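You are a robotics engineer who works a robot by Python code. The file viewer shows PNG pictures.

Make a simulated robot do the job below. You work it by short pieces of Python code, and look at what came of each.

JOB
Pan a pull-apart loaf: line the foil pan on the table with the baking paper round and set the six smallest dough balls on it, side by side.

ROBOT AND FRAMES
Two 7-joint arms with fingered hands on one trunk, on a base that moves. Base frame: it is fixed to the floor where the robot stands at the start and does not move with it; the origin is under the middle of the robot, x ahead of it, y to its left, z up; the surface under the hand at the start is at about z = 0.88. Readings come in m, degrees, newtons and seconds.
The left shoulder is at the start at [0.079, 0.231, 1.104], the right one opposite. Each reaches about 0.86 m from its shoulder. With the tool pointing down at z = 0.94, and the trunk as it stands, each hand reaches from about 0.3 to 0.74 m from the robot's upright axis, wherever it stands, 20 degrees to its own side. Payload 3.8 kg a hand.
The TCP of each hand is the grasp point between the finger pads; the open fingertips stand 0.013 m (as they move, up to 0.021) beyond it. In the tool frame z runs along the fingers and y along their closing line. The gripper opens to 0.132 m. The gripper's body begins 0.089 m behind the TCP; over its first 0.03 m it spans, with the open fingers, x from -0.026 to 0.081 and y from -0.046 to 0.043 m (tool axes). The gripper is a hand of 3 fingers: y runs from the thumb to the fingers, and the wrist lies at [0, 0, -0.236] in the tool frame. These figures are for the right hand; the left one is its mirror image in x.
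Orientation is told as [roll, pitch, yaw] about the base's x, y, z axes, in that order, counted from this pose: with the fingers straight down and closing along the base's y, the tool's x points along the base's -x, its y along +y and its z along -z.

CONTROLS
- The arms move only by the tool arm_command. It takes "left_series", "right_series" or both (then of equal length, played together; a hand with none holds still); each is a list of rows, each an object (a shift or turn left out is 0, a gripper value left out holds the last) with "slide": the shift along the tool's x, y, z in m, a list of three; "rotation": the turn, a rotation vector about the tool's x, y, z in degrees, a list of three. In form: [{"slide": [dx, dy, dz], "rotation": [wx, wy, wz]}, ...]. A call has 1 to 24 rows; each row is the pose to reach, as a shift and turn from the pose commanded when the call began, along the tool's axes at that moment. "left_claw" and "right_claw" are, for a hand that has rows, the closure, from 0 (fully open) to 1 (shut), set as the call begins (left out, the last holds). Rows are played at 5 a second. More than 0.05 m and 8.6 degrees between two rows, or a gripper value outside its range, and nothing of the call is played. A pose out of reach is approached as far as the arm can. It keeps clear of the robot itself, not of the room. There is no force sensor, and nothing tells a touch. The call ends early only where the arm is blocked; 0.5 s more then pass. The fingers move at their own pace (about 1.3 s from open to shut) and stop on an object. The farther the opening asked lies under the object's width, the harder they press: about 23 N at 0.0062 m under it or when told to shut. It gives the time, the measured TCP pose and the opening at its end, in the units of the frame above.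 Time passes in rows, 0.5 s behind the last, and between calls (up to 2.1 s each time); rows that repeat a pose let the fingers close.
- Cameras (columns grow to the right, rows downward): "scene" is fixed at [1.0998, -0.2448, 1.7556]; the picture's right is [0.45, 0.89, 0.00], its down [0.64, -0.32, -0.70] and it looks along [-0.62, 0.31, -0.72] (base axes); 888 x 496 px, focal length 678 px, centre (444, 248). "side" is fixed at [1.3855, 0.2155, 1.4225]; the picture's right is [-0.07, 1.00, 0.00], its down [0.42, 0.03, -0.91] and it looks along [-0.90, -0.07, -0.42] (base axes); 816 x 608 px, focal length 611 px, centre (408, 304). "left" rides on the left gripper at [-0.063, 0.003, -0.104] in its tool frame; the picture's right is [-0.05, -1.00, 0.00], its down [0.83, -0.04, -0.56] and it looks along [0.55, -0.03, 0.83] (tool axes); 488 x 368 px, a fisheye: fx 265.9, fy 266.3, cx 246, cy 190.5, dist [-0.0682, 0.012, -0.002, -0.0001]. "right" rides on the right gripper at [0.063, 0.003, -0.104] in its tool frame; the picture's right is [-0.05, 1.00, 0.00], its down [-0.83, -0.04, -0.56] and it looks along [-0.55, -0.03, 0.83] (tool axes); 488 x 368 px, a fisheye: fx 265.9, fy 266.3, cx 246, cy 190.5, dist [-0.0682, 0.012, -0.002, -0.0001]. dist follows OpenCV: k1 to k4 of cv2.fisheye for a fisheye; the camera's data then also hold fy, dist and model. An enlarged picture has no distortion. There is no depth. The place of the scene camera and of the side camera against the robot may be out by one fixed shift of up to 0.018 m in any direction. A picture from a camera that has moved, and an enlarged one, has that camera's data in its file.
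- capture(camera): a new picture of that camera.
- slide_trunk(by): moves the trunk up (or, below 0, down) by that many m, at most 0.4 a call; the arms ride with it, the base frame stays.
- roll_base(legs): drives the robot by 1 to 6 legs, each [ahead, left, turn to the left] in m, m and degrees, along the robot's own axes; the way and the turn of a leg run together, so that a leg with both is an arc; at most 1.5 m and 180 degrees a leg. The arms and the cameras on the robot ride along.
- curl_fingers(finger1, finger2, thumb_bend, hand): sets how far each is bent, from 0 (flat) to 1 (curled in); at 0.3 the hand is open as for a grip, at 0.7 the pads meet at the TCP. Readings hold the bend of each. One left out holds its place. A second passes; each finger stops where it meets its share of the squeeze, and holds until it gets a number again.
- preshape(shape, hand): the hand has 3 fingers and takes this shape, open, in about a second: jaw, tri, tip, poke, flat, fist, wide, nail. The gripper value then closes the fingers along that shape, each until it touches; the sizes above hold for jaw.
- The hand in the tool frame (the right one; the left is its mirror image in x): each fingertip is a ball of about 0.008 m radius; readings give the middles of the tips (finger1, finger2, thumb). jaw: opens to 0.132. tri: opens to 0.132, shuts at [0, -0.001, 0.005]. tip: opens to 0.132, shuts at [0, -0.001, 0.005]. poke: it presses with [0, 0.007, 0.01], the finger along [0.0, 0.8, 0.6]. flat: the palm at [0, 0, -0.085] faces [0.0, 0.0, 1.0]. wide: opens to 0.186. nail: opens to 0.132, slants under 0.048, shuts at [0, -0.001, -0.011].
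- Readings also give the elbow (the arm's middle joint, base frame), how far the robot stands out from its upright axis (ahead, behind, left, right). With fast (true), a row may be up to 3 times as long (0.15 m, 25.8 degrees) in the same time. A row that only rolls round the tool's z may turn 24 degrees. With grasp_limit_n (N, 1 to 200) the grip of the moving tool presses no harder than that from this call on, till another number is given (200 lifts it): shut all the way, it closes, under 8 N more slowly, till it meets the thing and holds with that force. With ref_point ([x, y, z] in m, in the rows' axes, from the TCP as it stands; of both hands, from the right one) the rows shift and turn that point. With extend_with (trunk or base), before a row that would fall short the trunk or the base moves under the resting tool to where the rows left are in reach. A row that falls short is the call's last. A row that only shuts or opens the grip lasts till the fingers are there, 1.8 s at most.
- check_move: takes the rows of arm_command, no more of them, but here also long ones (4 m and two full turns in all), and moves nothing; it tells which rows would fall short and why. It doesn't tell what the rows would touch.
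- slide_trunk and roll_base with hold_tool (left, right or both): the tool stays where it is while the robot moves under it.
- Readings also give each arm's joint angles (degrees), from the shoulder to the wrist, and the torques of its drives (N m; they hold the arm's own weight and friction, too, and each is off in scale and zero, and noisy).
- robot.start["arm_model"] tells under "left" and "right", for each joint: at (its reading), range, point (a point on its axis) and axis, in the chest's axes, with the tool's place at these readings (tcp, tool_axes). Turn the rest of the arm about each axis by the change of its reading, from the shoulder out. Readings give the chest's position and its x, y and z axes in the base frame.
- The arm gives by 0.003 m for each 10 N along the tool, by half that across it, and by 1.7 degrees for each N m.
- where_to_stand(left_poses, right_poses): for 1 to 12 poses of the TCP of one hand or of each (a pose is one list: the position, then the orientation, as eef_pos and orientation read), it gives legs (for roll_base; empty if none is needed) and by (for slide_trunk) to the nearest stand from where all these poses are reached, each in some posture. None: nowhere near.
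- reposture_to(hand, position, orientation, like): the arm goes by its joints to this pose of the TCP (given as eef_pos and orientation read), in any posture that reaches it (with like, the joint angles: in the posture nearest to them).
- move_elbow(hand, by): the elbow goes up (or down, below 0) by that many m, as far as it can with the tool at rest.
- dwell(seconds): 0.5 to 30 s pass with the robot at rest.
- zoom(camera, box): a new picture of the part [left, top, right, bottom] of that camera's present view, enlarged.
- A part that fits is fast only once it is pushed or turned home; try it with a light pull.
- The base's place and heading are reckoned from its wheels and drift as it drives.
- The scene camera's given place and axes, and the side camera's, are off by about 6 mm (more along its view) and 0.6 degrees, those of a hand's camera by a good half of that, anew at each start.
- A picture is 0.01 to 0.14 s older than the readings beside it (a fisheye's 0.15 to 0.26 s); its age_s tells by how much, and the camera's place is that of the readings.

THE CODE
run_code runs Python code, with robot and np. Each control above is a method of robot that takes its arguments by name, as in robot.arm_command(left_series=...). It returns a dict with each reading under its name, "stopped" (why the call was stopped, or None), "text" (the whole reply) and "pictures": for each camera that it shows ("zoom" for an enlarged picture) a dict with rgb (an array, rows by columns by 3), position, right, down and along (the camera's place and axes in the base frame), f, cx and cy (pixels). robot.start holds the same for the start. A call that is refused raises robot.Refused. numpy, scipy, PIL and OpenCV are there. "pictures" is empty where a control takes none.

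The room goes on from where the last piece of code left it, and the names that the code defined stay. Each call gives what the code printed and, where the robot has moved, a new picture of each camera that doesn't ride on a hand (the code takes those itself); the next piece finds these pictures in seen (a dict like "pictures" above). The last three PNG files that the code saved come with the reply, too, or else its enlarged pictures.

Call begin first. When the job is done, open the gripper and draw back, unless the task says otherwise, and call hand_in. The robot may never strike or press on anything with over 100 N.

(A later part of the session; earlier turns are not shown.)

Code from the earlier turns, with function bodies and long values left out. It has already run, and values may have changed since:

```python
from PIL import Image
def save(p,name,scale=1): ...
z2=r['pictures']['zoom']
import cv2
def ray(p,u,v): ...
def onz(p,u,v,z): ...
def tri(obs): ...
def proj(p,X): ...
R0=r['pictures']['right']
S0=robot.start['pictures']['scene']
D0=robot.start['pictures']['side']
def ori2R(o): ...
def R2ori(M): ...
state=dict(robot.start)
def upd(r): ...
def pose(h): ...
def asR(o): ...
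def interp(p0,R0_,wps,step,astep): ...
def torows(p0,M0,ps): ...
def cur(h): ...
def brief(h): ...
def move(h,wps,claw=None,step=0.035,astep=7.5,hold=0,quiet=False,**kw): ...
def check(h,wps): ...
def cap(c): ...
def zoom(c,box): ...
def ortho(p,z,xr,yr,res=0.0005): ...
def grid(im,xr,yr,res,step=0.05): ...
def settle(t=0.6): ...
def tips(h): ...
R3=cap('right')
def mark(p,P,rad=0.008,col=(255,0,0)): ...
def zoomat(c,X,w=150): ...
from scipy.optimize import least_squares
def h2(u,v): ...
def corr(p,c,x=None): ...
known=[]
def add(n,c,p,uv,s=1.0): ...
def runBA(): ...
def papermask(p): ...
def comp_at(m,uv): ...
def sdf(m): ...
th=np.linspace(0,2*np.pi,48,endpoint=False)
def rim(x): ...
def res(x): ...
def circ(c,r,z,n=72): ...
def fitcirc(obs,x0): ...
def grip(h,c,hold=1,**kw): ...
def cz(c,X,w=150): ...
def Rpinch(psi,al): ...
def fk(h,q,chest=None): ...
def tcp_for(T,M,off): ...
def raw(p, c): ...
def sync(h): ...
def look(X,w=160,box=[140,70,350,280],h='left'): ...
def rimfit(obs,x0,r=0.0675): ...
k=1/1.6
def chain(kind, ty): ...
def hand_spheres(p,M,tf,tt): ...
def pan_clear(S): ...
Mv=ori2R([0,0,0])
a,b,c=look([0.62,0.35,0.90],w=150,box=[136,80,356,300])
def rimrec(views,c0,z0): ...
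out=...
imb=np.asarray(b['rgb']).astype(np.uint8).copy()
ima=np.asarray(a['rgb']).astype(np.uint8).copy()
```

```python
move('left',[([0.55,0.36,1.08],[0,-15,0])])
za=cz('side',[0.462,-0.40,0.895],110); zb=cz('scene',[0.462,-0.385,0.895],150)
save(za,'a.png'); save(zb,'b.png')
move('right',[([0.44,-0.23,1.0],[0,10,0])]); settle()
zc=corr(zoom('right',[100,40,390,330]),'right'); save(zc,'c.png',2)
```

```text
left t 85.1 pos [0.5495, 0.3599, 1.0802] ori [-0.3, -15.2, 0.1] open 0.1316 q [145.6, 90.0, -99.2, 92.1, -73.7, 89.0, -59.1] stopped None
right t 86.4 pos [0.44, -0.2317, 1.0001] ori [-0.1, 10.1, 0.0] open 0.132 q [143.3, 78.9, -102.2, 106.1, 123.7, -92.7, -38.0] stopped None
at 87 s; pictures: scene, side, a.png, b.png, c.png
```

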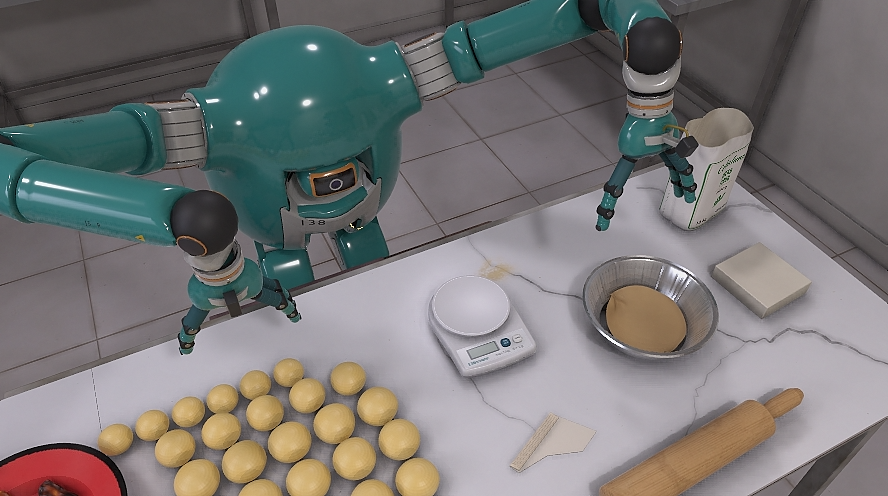

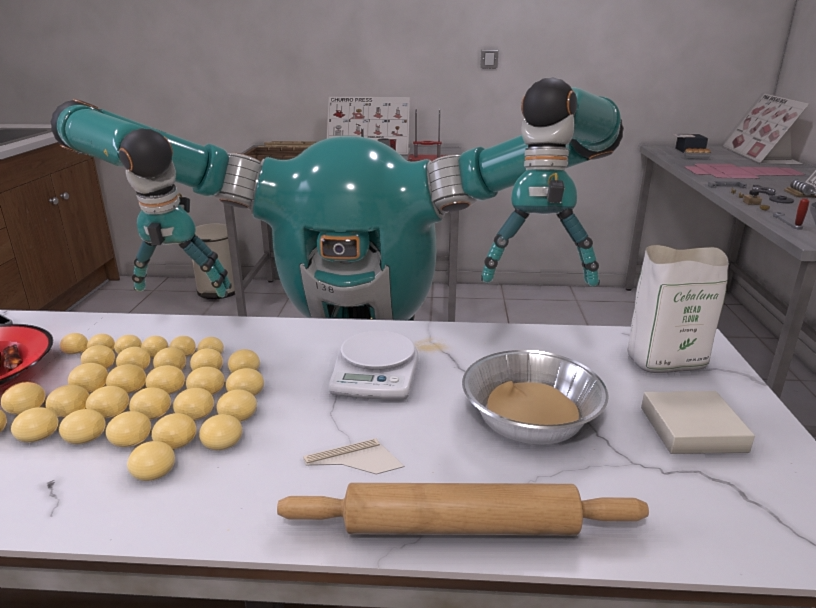

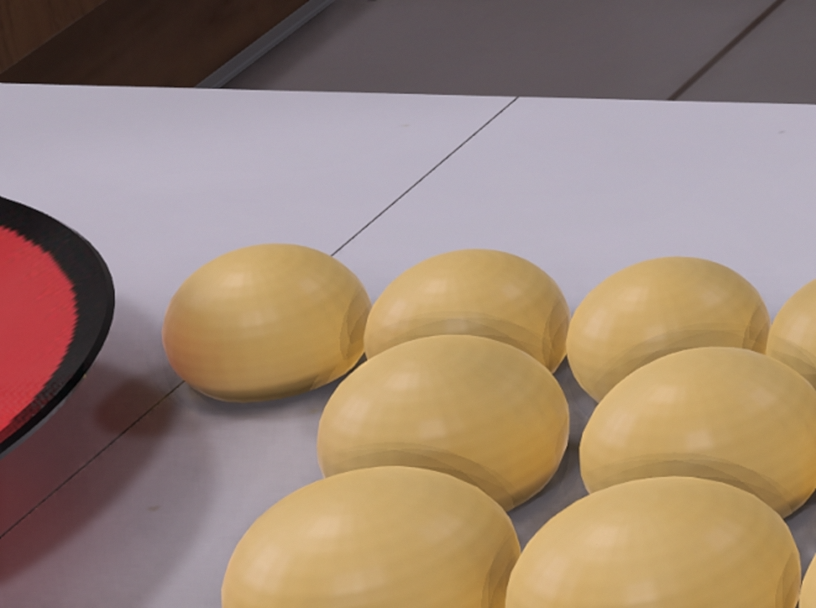

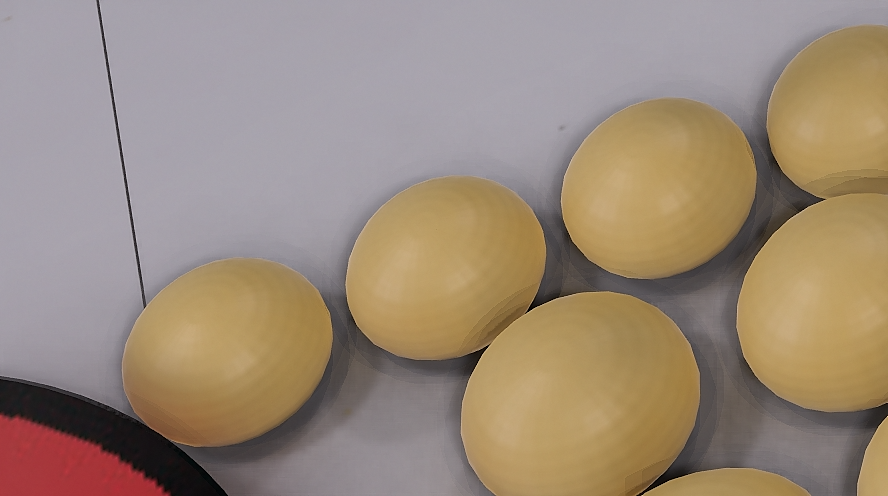

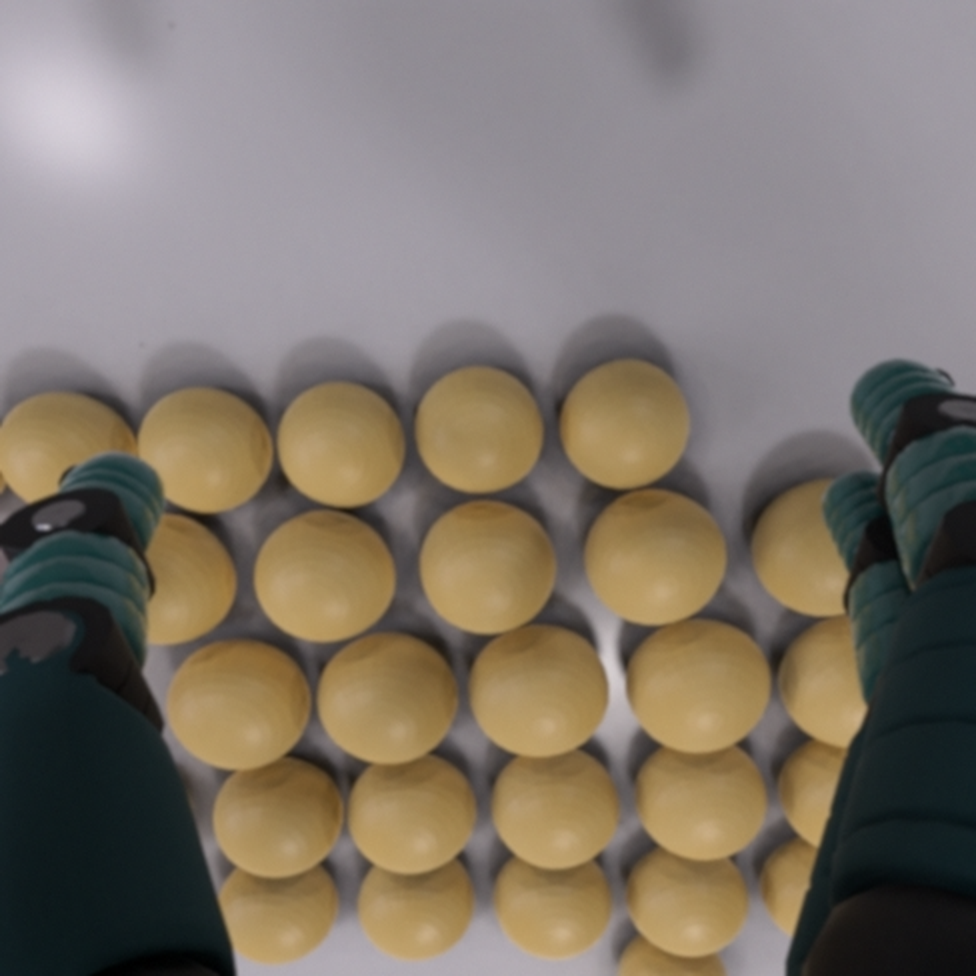

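```python
zcr=raw(zc,'right'); zar=raw(za,'side'); zbr=raw(zb,'scene')
pR,MR=pose('right'); tipsR=pR+np.array([[0.012,0.074,0.005],[-0.012,0.074,0.005],[0,-0.075,0.004]])@MR.T
print(proj(zc,tipsR)*2)
for i,uv in [(2,(205,450)),(3,(341,444)),(4,(479,429)),(5,(624,424))]: add('b%d'%i,'right',zcr,h2(*uv),0.7)
add('b0','side',zar,(267,323),3)
for i,uv in [(0,(227,352)),(1,(446,268)),(2,(659,188))]: add('b%d'%i,'scene',zbr,uv,2)
add('sp2','scene',zbr,(562,128),2); add('sp2','right',zcr,h2(142,344),1)
add('seam','side',zar,(518,97),4); add('seam','scene',z2,(71,213),2); add('seam','right',R3,h2(257,42),1)
known.append(('right',zcr,h2(106,507),tipsR[2],4)); known.append(('right',zcr,h2(905,410),tipsR[0],4))
P=runBA()
def fitell(obs,x0):
    def rs(x):
        out=[]; s=np.array([x[3],x[3],x[4]])
        for p,pts in obs:
            for q in pts:
                o,d=ray(p,*q); o=(o-x[:3])/s; d=d/s; d/=np.linalg.norm(d)
                out.append((np.linalg.norm(o-(o@d)*d)-1)*20)
        return np.array(out)
    s=least_squares(rs,x0,x_scale=0.001); print(s.x,np.round(s.fun,1)); return s.x
za,zb,zc=corr(zar,'side'),corr(zbr,'scene'),corr(zcr,'right')
e0=fitell([(za,[(163,333),(275,243),(371,312),(245,402),(195,274),(345,268),(185,382),(320,386)]),(zb,[(122,370),(245,258),(332,335),(205,446),(160,290),(305,277),(300,405),(140,418)])],[0.462,-0.437,0.89,0.022,0.018])
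e2=fitell([(zc,[h2(138,447),h2(200,388),h2(272,450),h2(208,513)]),(zb,[(561,203),(670,97),(756,180),(645,279),(595,128),(730,122),(730,240),(585,255)]),(za,[(567,335),(680,256),(769,320),(600,283),(740,276)])],[0.462,-0.337,0.89,0.022,0.018])
```

```text
[[894.246  397.5146]
 [860.658  508.7711]
 [106.6203 496.6847]]
scene [ 0.0119 -0.0044  0.0156] [ 0.432  -0.7446 -0.2287]
side [0.0123 0.0055 0.0086] [0.1679 0.0406 0.1562]
left [0.0031 0.0035 0.0032] [ 0.1042 -0.1947 -0.4033]
right [-0.0011 -0.0004 -0.0015] [ 0.3421 -0.1335  0.1641]
frt [0.6919 0.533  0.9106] [1.1, 2.1, 1.0, 0.2]
flt [0.6806 0.6407 0.9098] [0.5, 0.6, 2.1, 0.1]
brt [0.5834 0.5225 0.9095] [1.8, 1.3, 0.5, 2.5, 2.8, 1.2]
blt [0.5728 0.6304 0.9092] [0.6, 0.5, 1.2, 0.5, 0.2]
J [0.7174 0.4774 0.8814] [1.6, 1.7, 0.4, 0.1]
A [0.7343 0.5127 0.8815] [1.5, 0.3, 0.3, 1.9]
B [0.7275 0.5586 0.8813] [1.4, 1.6, 1.6, 0.7]
frb [0.6918 0.5339 0.883 ] [0.8, 3.8, 1.1]
flb [0.68   0.6417 0.8821] [1.5, 0.9]
brb [0.5842 0.5224 0.8819] [1.7, 0.9, 4.2, 0.7, 1.7]
b0 [ 0.4612 -0.4376  0.8894] [0.5, 0.4, 0.1, 0.6, 0.8, 0.6, 0.9]
b1 [ 0.4606 -0.3874  0.8884] [0.2, 0.3, 0.2, 0.4, 0.4]
b2 [ 0.4615 -0.3372  0.8892] [0.3, 0.2, 0.3, 0.4, 0.4, 1.0]
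b3 [ 0.4619 -0.2883  0.8887] [0.8, 0.3, 0.2, 0.5, 0.1]
b4 [ 0.4592 -0.2387  0.8884] [0.2, 0.2, 0.1, 0.8, 0.3]
b5 [ 0.4596 -0.1877  0.8891] [0.5, 0.7, 0.1, 0.7, 3.1, 0.2]
bf [ 0.7658 -0.154   0.891 ] [0.4, 0.3, 0.6]
spot [ 0.8025 -0.2718  0.8778] [0.7, 0.8, 0.3, 0.4]
pan [0.6184 0.356  0.8806] [2.2, 0.6, 0.5]
sp2 [ 0.425  -0.3568  0.8774] [0.4, 0.3]
seam [ 0.3102 -0.4575  0.8769] [1.7, 0.6, 0.3]
known [4.0, 3.9, 5.2, 6.9, 5.5, 4.6, 7.5, 1.3, 2.5, 4.2, 10.7, 2.4, 4.3, 4.6, 1.6, 3.6, 0.3, 1.7, 3.5]
[ 0.4612 -0.4375  0.8894  0.0225  0.0179] [-0.3  0.4 -0.2 -0.1 -0.3 -0.6  0.3 -0.2  0.1 -0.1  0.4 -0.1  0.3  0.2  0.  -0. ]
[ 0.462  -0.3368  0.8897  0.0224  0.0185] [-0.   0.1  0.3  0.2  0.1  0.3  0.1 -0.1  0.1 -0.4 -0.1 -0.2  0.   0.  -0.2 -0.1 -0.3]
at 87 s; pictures: none, as the robot has not moved
```

```python
row2=[onz(zc,*h2(*uv),0.8905) for uv in [(325,576),(488,567),(655,557)]]
R3c=corr(R3,'right'); row2+=[onz(R3c,*h2(446,352),0.8905),onz(corr(R0,'right'),*h2(453,365),0.8905)]
print(np.array(row2))
Sc,Dc=corr(S0,'scene'),corr(D0,'side')
print('scale',[onz(Dc,u,v,0.879) for u,v in [(330,394),(407,402)]],[onz(Sc,u,v,0.879) for u,v in [(463,379),(430,322),(538,358)]])
def ell_clear(S,c,a,cz_):
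    d=S[:,:3]-c; s=np.array([a,a,cz_]); k0=np.linalg.norm(d/s,axis=1); k1=np.linalg.norm(d/s**2,axis=1)
    return np.min(k0*(k0-1)/k1-S[:,3])
B={i:P['b%d'%i].copy() for i in range(6)}
for i in range(5,-1,-1):
    out=[]
    for yaw in range(20,75,5):
        Mg=ori2R([0,0,yaw]); t=np.r_[B[i][:2],0.896]-0.001*Mg[:,1]
        S=hand_spheres(t,Mg,0.034,0.034)
        cl=min([ell_clear(S,q,0.0262,0.021) for q in row2]+[ell_clear(S,B[j],0.0225,0.018) for j in range(i)])
        out.append((yaw,round(cl*1000,1)))
    print(i,out)
RELAY=np.array([0.42,-0.04])
check('right',[([0.46,-0.19,0.95],[0,0,45]),([0.46,-0.19,0.896],[0,0,45]),([0.42,-0.04,0.95],[0,0,45]),([0.42,-0.04,0.896],[0,0,45]),([0.46,-0.44,0.896],[0,0,45])])
check('left',[([0.45,0.1,1.0],[0,0,-30]),([0.42,-0.04,0.95],[0,0,-45]),([0.42,-0.04,0.896],[0,0,-45])])
```

```text
[[ 0.5141 -0.3019  0.8905]
 [ 0.5133 -0.2385  0.8905]
 [ 0.5121 -0.1748  0.8905]
 [ 0.5115 -0.3645  0.8905]
 [ 0.5108 -0.1117  0.8905]]
scale [array([0.5759, 0.0465, 0.879 ]), array([0.59  , 0.1692, 0.879 ])] [array([0.5805, 0.047 , 0.879 ]), array([0.4592, 0.0487, 0.879 ]), array([0.5976, 0.1689, 0.879 ])]
5 [(20, np.float64(-9.3)), (25, np.float64(-6.7)), (30, np.float64(-3.9)), (35, np.float64(-1.0)), (40, np.float64(1.9)), (45, np.float64(1.9)), (50, np.float64(2.0)), (55, np.float64(2.7)), (60, np.float64(2.5)), (65, np.float64(-0.6)), (70, np.float64(-3.6))]
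4 [(20, np.float64(-12.1)), (25, np.float64(-9.7)), (30, np.float64(-7.0)), (35, np.float64(-4.2)), (40, np.float64(-1.2)), (45, np.float64(1.8)), (50, np.float64(0.2)), (55, np.float64(-2.8)), (60, np.float64(-5.7)), (65, np.float64(-8.5)), (70, np.float64(-11.0))]
3 [(20, np.float64(-11.0)), (25, np.float64(-8.4)), (30, np.float64(-5.5)), (35, np.float64(-2.6)), (40, np.float64(-2.8)), (45, np.float64(-5.8)), (50, np.float64(-8.5)), (55, np.float64(-11.1)), (60, np.float64(-13.3)), (65, np.float64(-15.0)), (70, np.float64(-16.2))]
2 [(20, np.float64(-9.5)), (25, np.float64(-6.9)), (30, np.float64(-4.1)), (35, np.float64(-5.7)), (40, np.float64(-8.2)), (45, np.float64(-10.4)), (50, np.float64(-12.1)), (55, np.float64(-13.3)), (60, np.float64(-13.8)), (65, np.float64(-13.7)), (70, np.float64(-12.8))]
1 [(20, np.float64(-10.7)), (25, np.float64(-8.1)), (30, np.float64(-5.4)), (35, np.float64(-2.4)), (40, np.float64(0.6)), (45, np.float64(3.6)), (50, np.float64(6.6)), (55, np.float64(9.7)), (60, np.float64(10.2)), (65, np.float64(7.2)), (70, np.float64(4.1))]
0 [(20, np.float64(26.8)), (25, np.float64(30.1)), (30, np.float64(33.4)), (35, np.float64(36.4)), (40, np.float64(39.4)), (45, np.float64(42.4)), (50, np.float64(45.5)), (55, np.float64(48.5)), (60, np.float64(51.6)), (65, np.float64(54.6)), (70, np.float64(51.6))]
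every row is in reach
right fingertips at the last pose, as now bent (base frame): [[0.399, -0.397, 0.891], [0.416, -0.38, 0.891], [0.513, -0.494, 0.892]]
every row is in reach
left fingertips at the last pose, as now bent (base frame): [[0.481, 0.003, 0.891], [0.464, 0.02, 0.891], [0.367, -0.094, 0.892]]
at 87 s; pictures: scene, side
```

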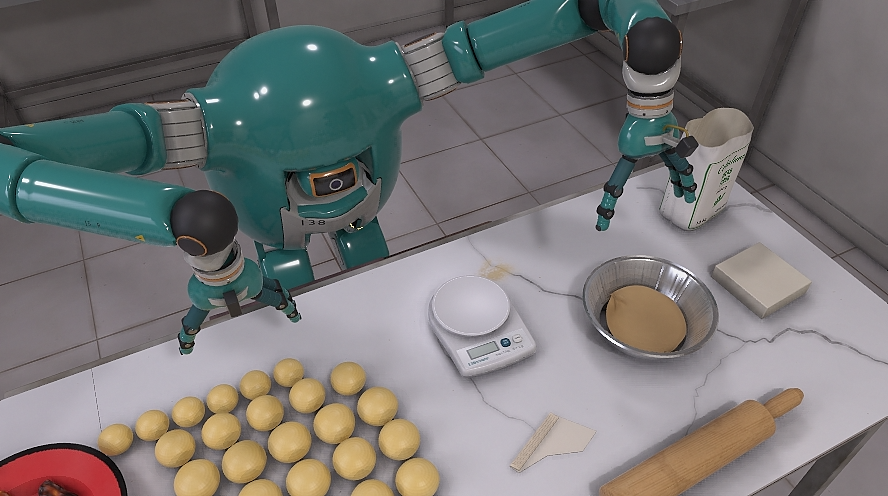

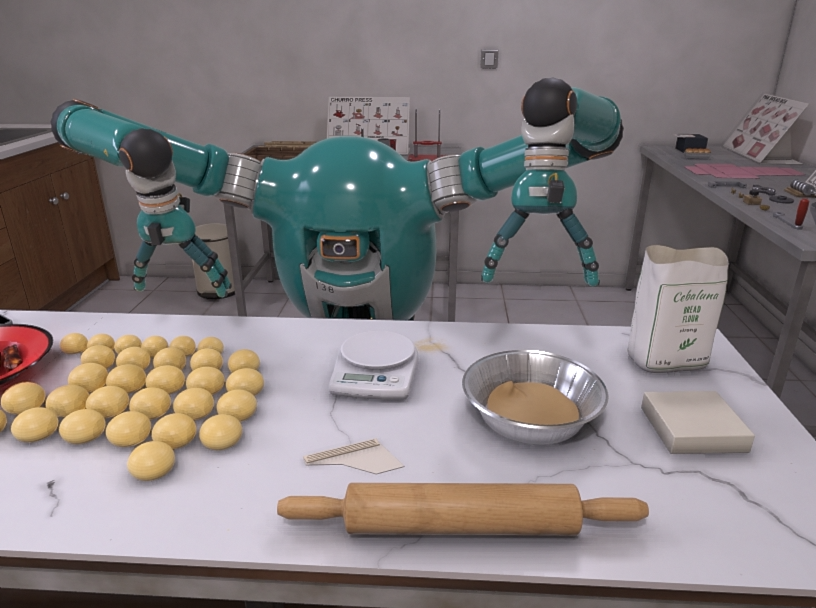

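```python
def best_yaws(i,rem,op=0.034):
    out=[]
    for yaw in range(-180,180,2):
        Mg=ori2R([0,0,yaw]); t=np.r_[B[i][:2],0.896]-0.001*Mg[:,1]
        S=hand_spheres(t,Mg,op,op)
        cl=min([ell_clear(S,q,0.0262,0.021) for q in row2]+[ell_clear(S,B[j],0.0225,0.018) for j in rem if j!=i])
        out.append((round(float(cl)*1000,1),yaw))
    pos=max(o for o in out if 0<=o[1]<=100); neg=max(o for o in out if -100<=o[1]<0)
    return max(out),pos,neg
rem=[0,1,2,3,4,5]
for i in [5,4,0,1,2,3]:
    print(i,best_yaws(i,rem)); rem.remove(i)
Mg=ori2R([0,0,56]); t=np.r_[B[5][:2],0.896]-0.001*Mg[:,1]
move('right',[(t+[0,0,0.06],Mg)],claw=0.61); settle(); sync('right')
move('right',[(t+[0,0,0.035],Mg)],step=0.01); settle(); print(state['right_fingertips'],tips('right'))
a,b,c=look(B[5]+[0,0,0.02],w=150,box=[116,60,376,320],h='right')
```

```text
5 ((3.3, 58), (3.3, 58), (-6.2, -28))
4 ((2.4, 46), (2.4, 46), (-1.8, -34))
0 ((24.7, 100), (24.7, 100), (24.4, -98))
1 ((5.9, 66), (5.9, 66), (-11.5, -2))
2 ((-0.5, 98), (-0.5, 98), (-7.0, -56))
3 ((13.9, 12), (13.9, 12), (5.5, -2))
right t 89.0 pos [0.4608, -0.1881, 0.9566] ori [0.1, 0.2, 56.2] open 0.0465 q [134.7, 75.1, -95.9, 113.1, 111.3, -82.4, -83.5] stopped None
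right t 90.6 pos [0.4612, -0.1886, 0.9304] ori [0.2, -0.1, 56.1] open 0.0515 q [131.8, 75.1, -96.5, 114.7, 108.5, -79.2, -82.4] stopped None
[[0.0122, 0.0327, 0.0046], [-0.0119, 0.0341, 0.0048], [-0.0002, -0.0353, 0.004]] [[ 0.4272 -0.1806  0.9257]
 [ 0.4395 -0.1598  0.9256]
 [ 0.4906 -0.2082  0.9261]]
at 91 s; pictures: scene, side, a.png, b.png, c.png
```

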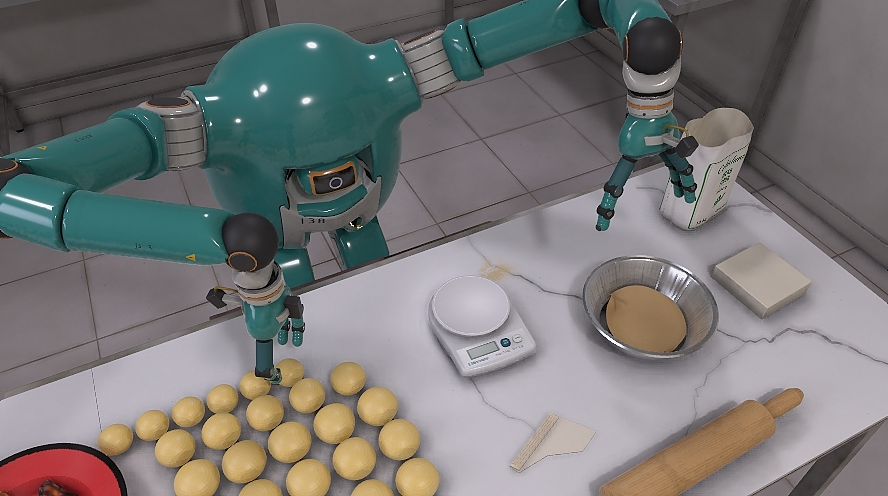

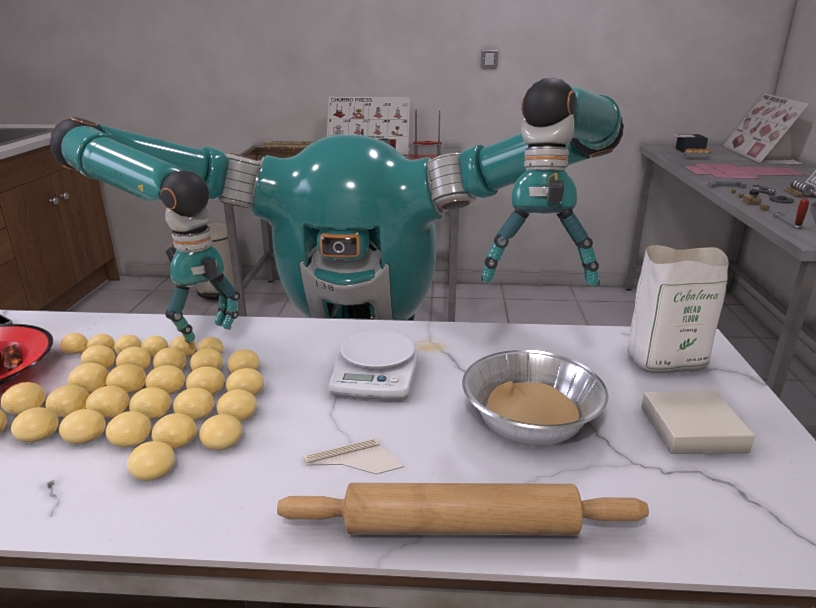

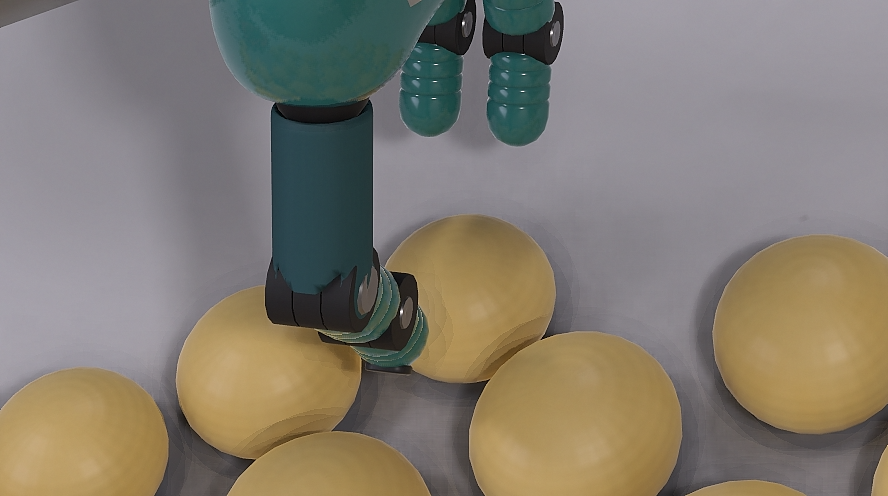

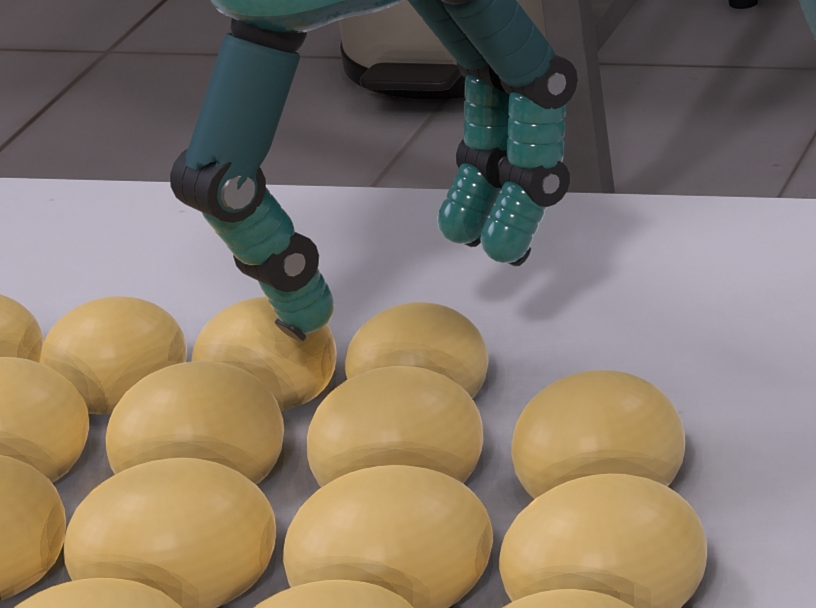

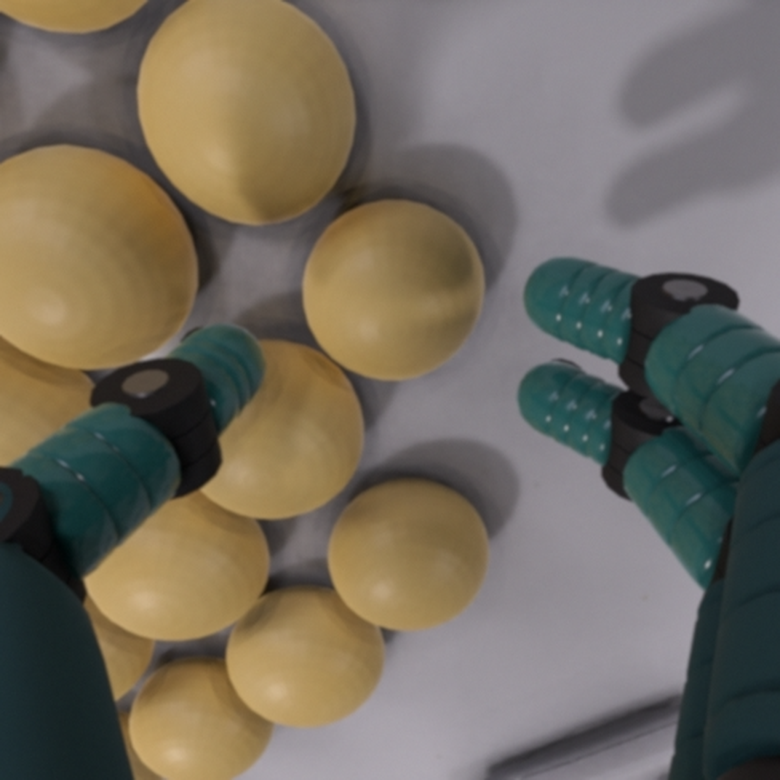

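```python
print(proj(c,np.array([B[5],B[4],row2[2]]))*1.6, onz(c,393*k,289*k,0.889),onz(c,246*k,105*k,0.889))
T=tips('right'); Tg=T-[0,0,0.0345]
im=mark(c,Tg,0.0088); im=cv2.resize(im,None,fx=1.6,fy=1.6); Image.fromarray(im).save('a.png')
Image.fromarray(np.vstack([mark(a,T)[:,:816],mark(b,T)])).save('b.png')
```

```text
[[394.0929 284.7868]
 [250.9471 104.744 ]
 [272.4174 425.4789]] [ 0.4605 -0.187   0.889 ] [ 0.4599 -0.2393  0.889 ]
at 91 s; pictures: a.png, b.png
```

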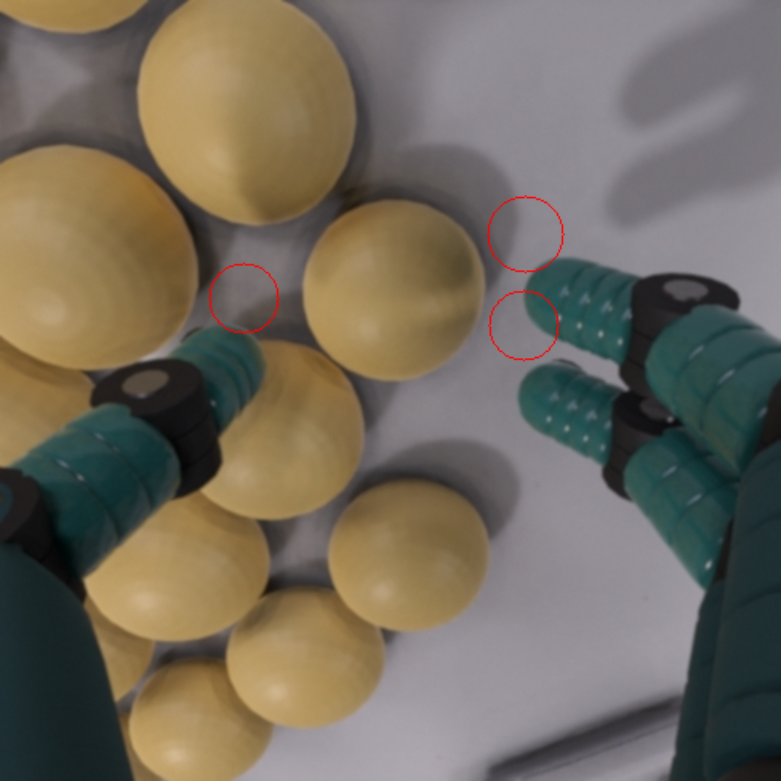

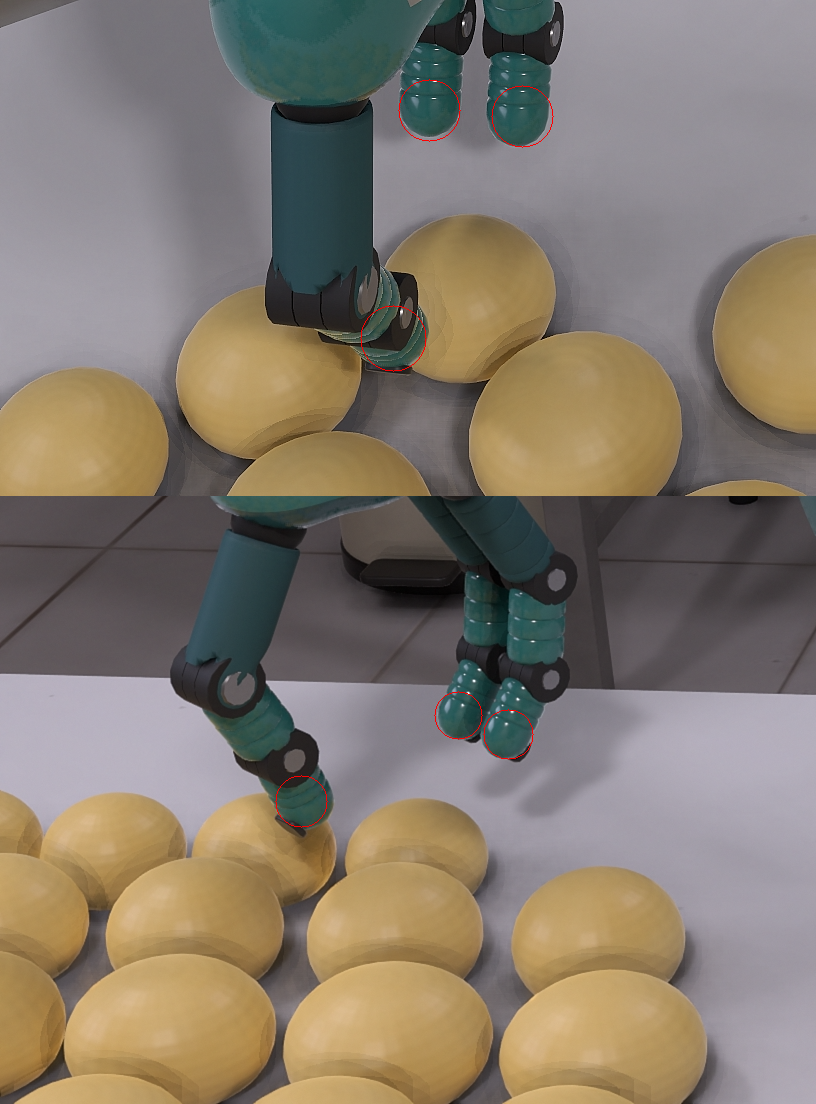

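```python
sync('right')
t=np.r_[[0.4602,-0.1872],0.8955]+0.0*Mg[:,1]
move('right',[(t,Mg)],step=0.005); settle(0.4); print(state['right_joint torques'])
grip('right',1.0,grasp_limit_n=5); settle(0.8)
print(state['right_opening'],state['right_bend'],state['right_fingertips'],state['right_eef_pos'])
a,b,c=look(B[5]+[0,0,0.02],w=150,box=[116,60,376,320],h='right')
```

```text
right t 92.9 pos [0.4591, -0.1878, 0.8959] ori [-0.1, -0.2, 55.6] open 0.0515 q [128.4, 73.7, -98.7, 116.1, 104.3, -74.9, -80.1] stopped None
Traceback (most recent call last):
  File "code40", line 4, in <module>
    move('right',[(t,Mg)],step=0.005); settle(0.4); print(state['right_joint torques'])
                                       ~~~~~~^^^^^
  File "code7", line 2, in settle
    def settle(t=0.6): return upd(robot.dwell(seconds=t))
                                  ~~~~~~~~~~~^^^^^^^^^^^
Refused: 0.4 is not a number from 0.5 to 30
at 93 s; pictures: scene, side
```

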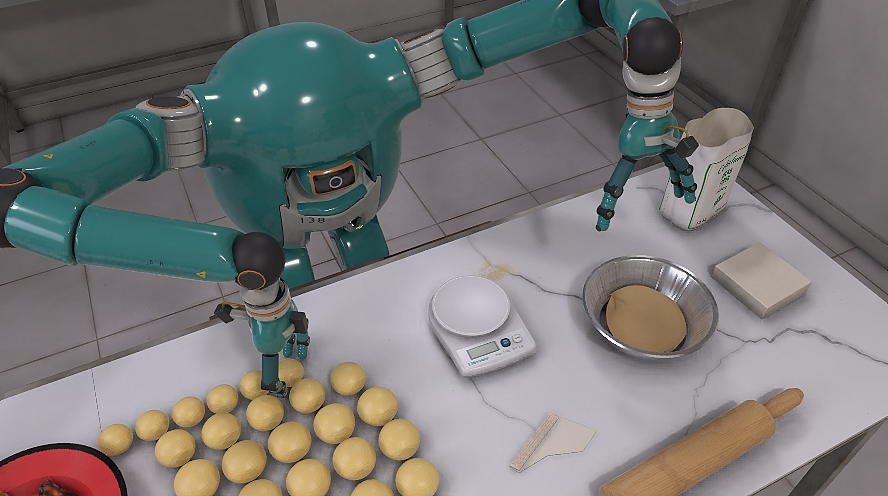

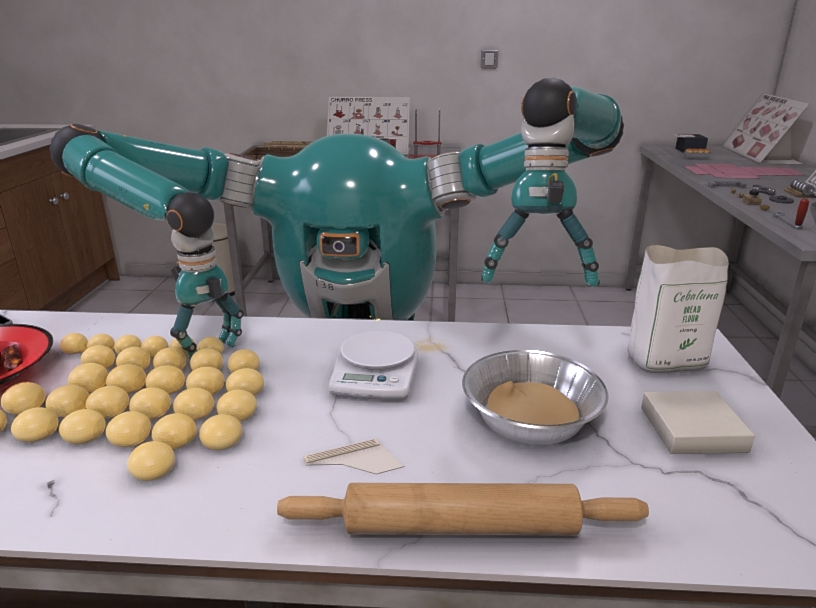

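```python
grip('right',1.0,grasp_limit_n=5); print(state['time'],state['right_opening']); settle(0.8)
print(state['right_opening'],state['right_bend'],state['right_fingertips'],state['right_eef_pos'])
a,b,c=look(B[5]+[0,0,0.02],w=150,box=[116,60,376,320],h='right')
```

```text
94.2 0.0232
0.0188 [0.65, 0.66, 0.61] [[0.0115, 0.0144, 0.0059], [-0.0121, 0.0136, 0.0063], [0.0007, -0.0255, 0.0059]] [0.4589, -0.1876, 0.8961]
at 95 s; pictures: scene, side, a.png, b.png, c.png
```

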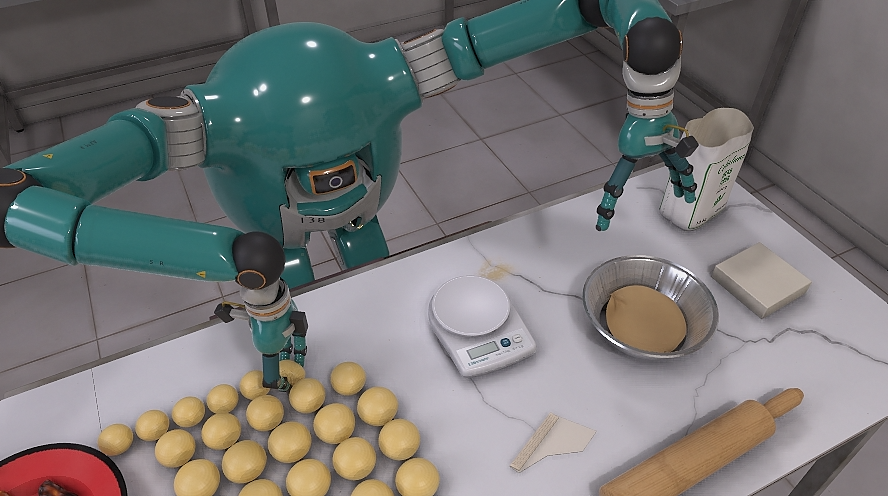

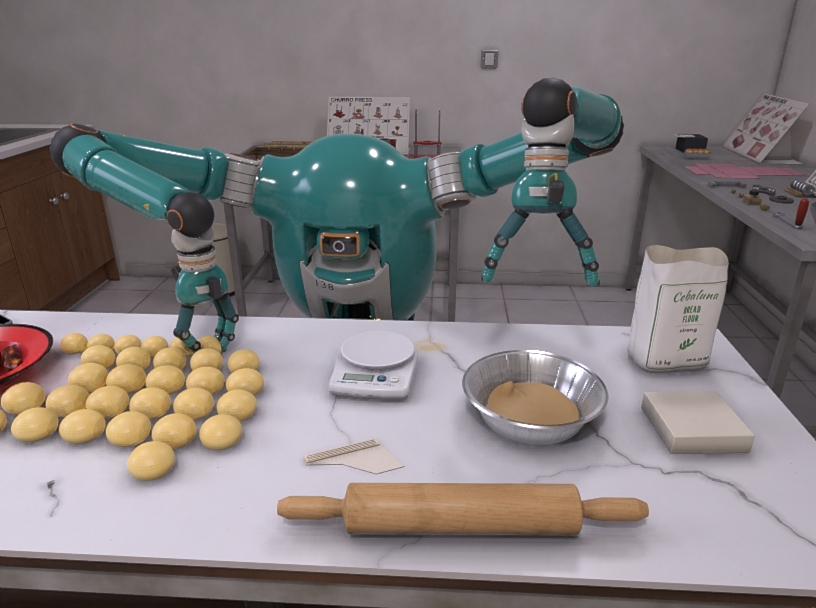

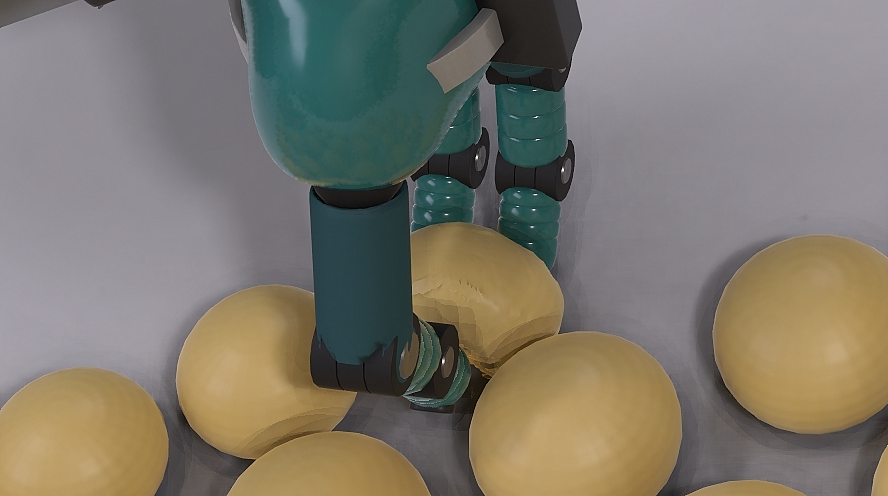

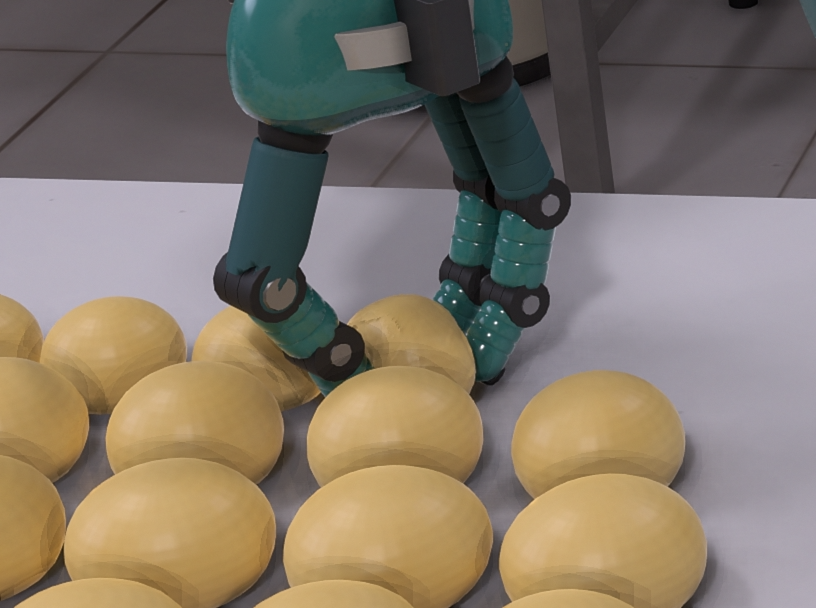

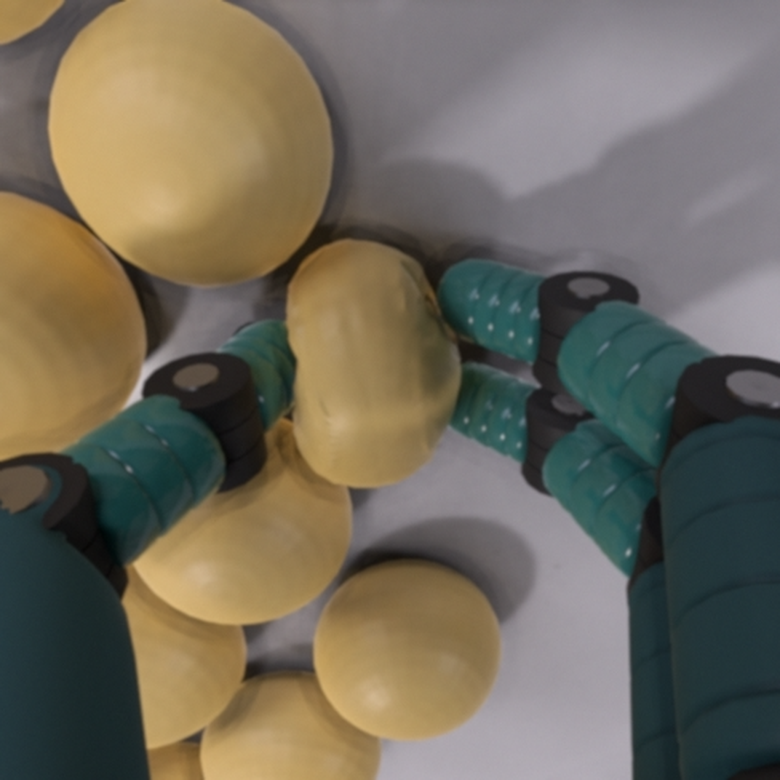

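```python
grip('right',0.62); settle(1.0)
c1=corr(zoom('right',[156,100,336,280]),'right'); print(state['right_opening'])
settle(5.0)
a,b,c=look(B[5]+[0,0,0.02],w=150,box=[156,100,336,280],h='right')
Image.fromarray(np.hstack([c1['rgb'],c['rgb']]).astype(np.uint8)).save('c.png')
```

```text
0.0507
at 102 s; pictures: scene, side, a.png, b.png, c.png
```

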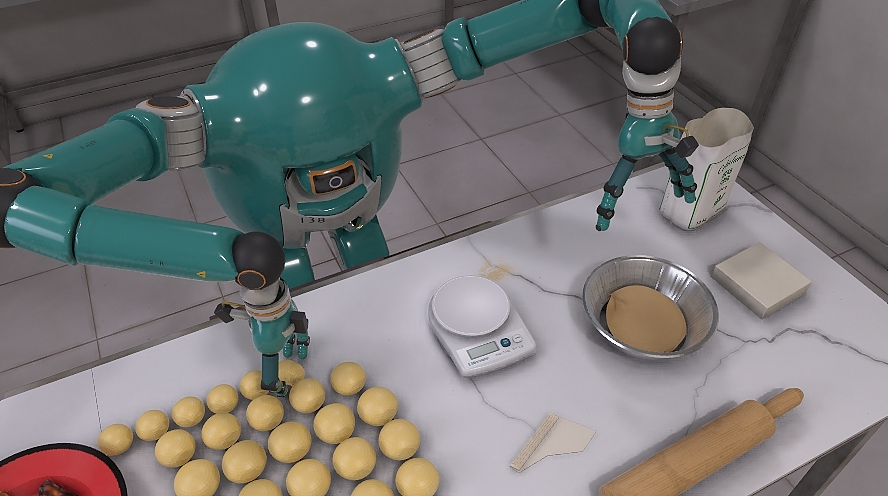

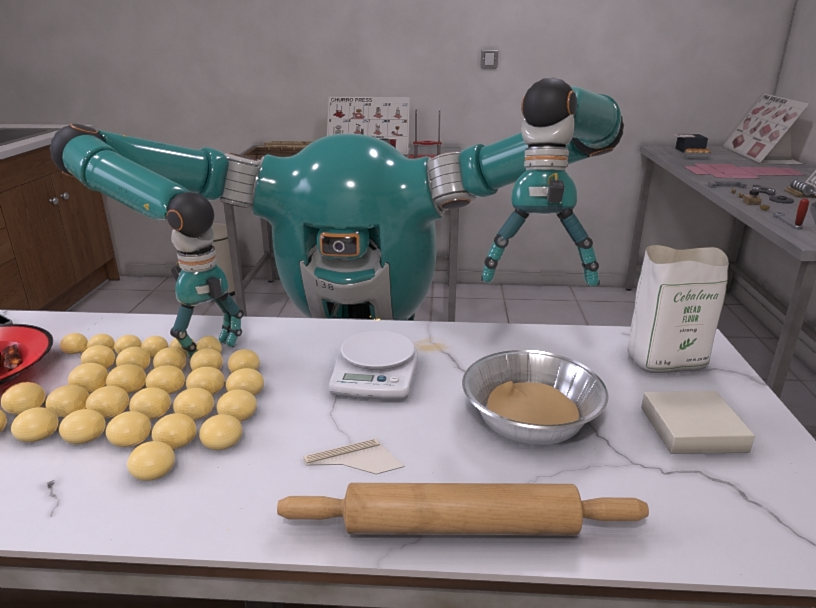

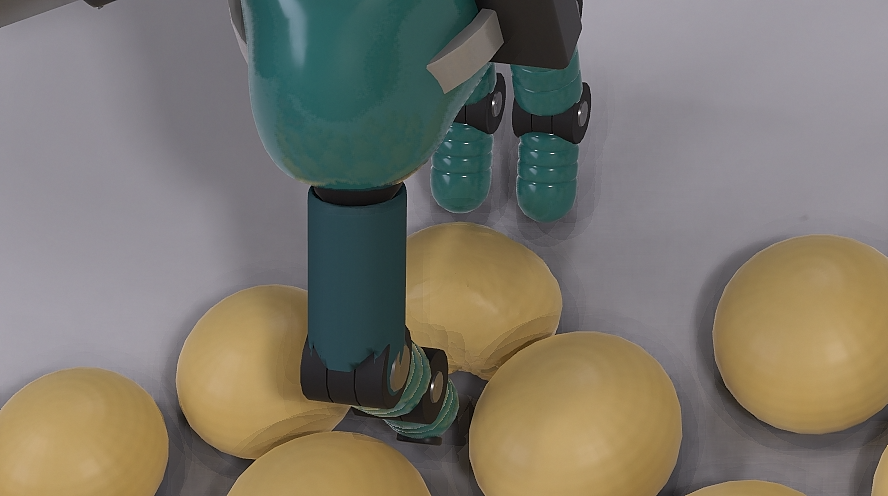

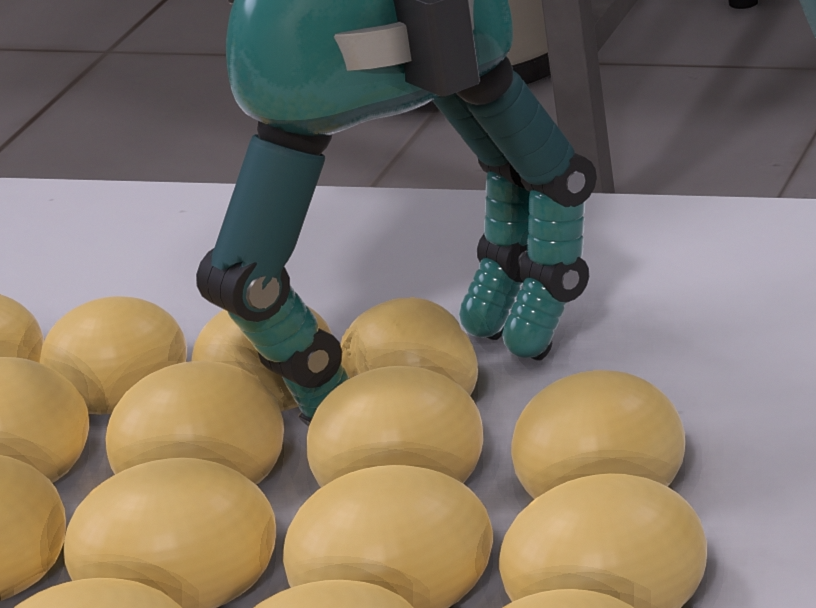

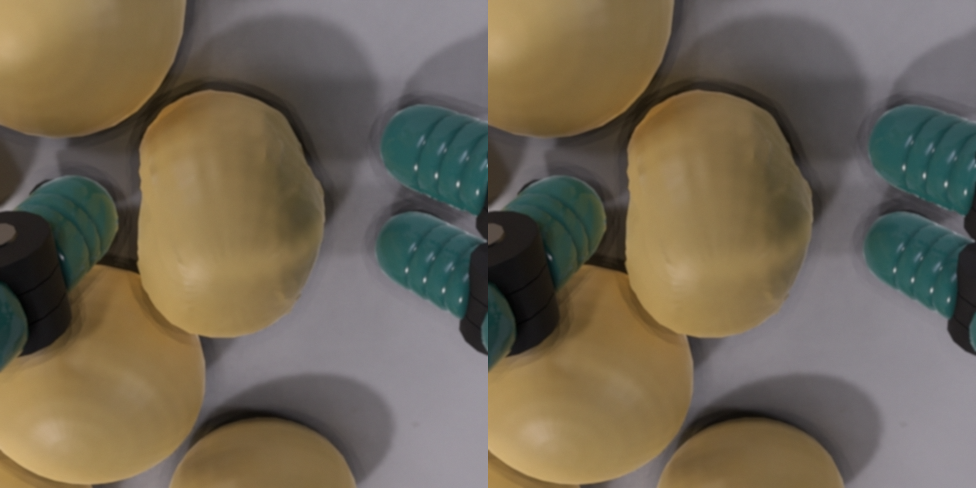

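```python
p,M=cur('right')
move('right',[(p-0.003*M[:,1],M)],claw=0.68,step=0.002,grasp_limit_n=1.5); settle(0.5); print(state['right_opening'],state['right_fingertips'])
grip('right',0.80,grasp_limit_n=1.5); print(state['time'],state['right_opening']); settle(1.0)
print(state['right_opening'],state['right_bend'],state['right_fingertips'])
p,M=cur('right')
move('right',[(p+[0,0,0.012],M)],step=0.004)
move('right',[(p+[0,0,0.045],M)],step=0.008); settle(1.0); print(state['right_opening'],state['right_fingertips'])
a,b,c=look(B[5]+[0,0,0.04],w=150,box=[156,100,336,280],h='right')
```

```text
right t 102.9 pos [0.4621, -0.1888, 0.8961] ori [-0.1, -0.2, 55.6] open 0.0435 q [128.2, 73.8, -98.6, 115.6, 104.4, -75.0, -80.7] stopped None
0.0419 [[0.0117, 0.0286, 0.0052], [-0.0118, 0.0288, 0.0068], [-0.0003, -0.0293, 0.0038]]
104.5 0.0275
0.0274 [0.62, 0.63, 0.61] [[0.0124, 0.0211, 0.0064], [-0.0124, 0.0208, 0.0055], [0.0006, -0.0232, 0.004]]
right t 106.4 pos [0.4621, -0.1889, 0.9066] ori [-0.1, -0.2, 55.6] open 0.0274 q [129.2, 74.3, -97.6, 115.4, 105.7, -76.5, -81.1] stopped None
right t 107.9 pos [0.4615, -0.1888, 0.9411] ori [-0.1, -0.3, 55.6] open 0.0274 q [131.6, 75.1, -95.3, 114.0, 108.9, -80.6, -82.3] stopped None
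0.0274 [[0.0124, 0.0211, 0.0064], [-0.0124, 0.0203, 0.0051], [-0.0004, -0.0222, 0.0042]]
at 109 s; pictures: scene, side, a.png, b.png, c.png
```

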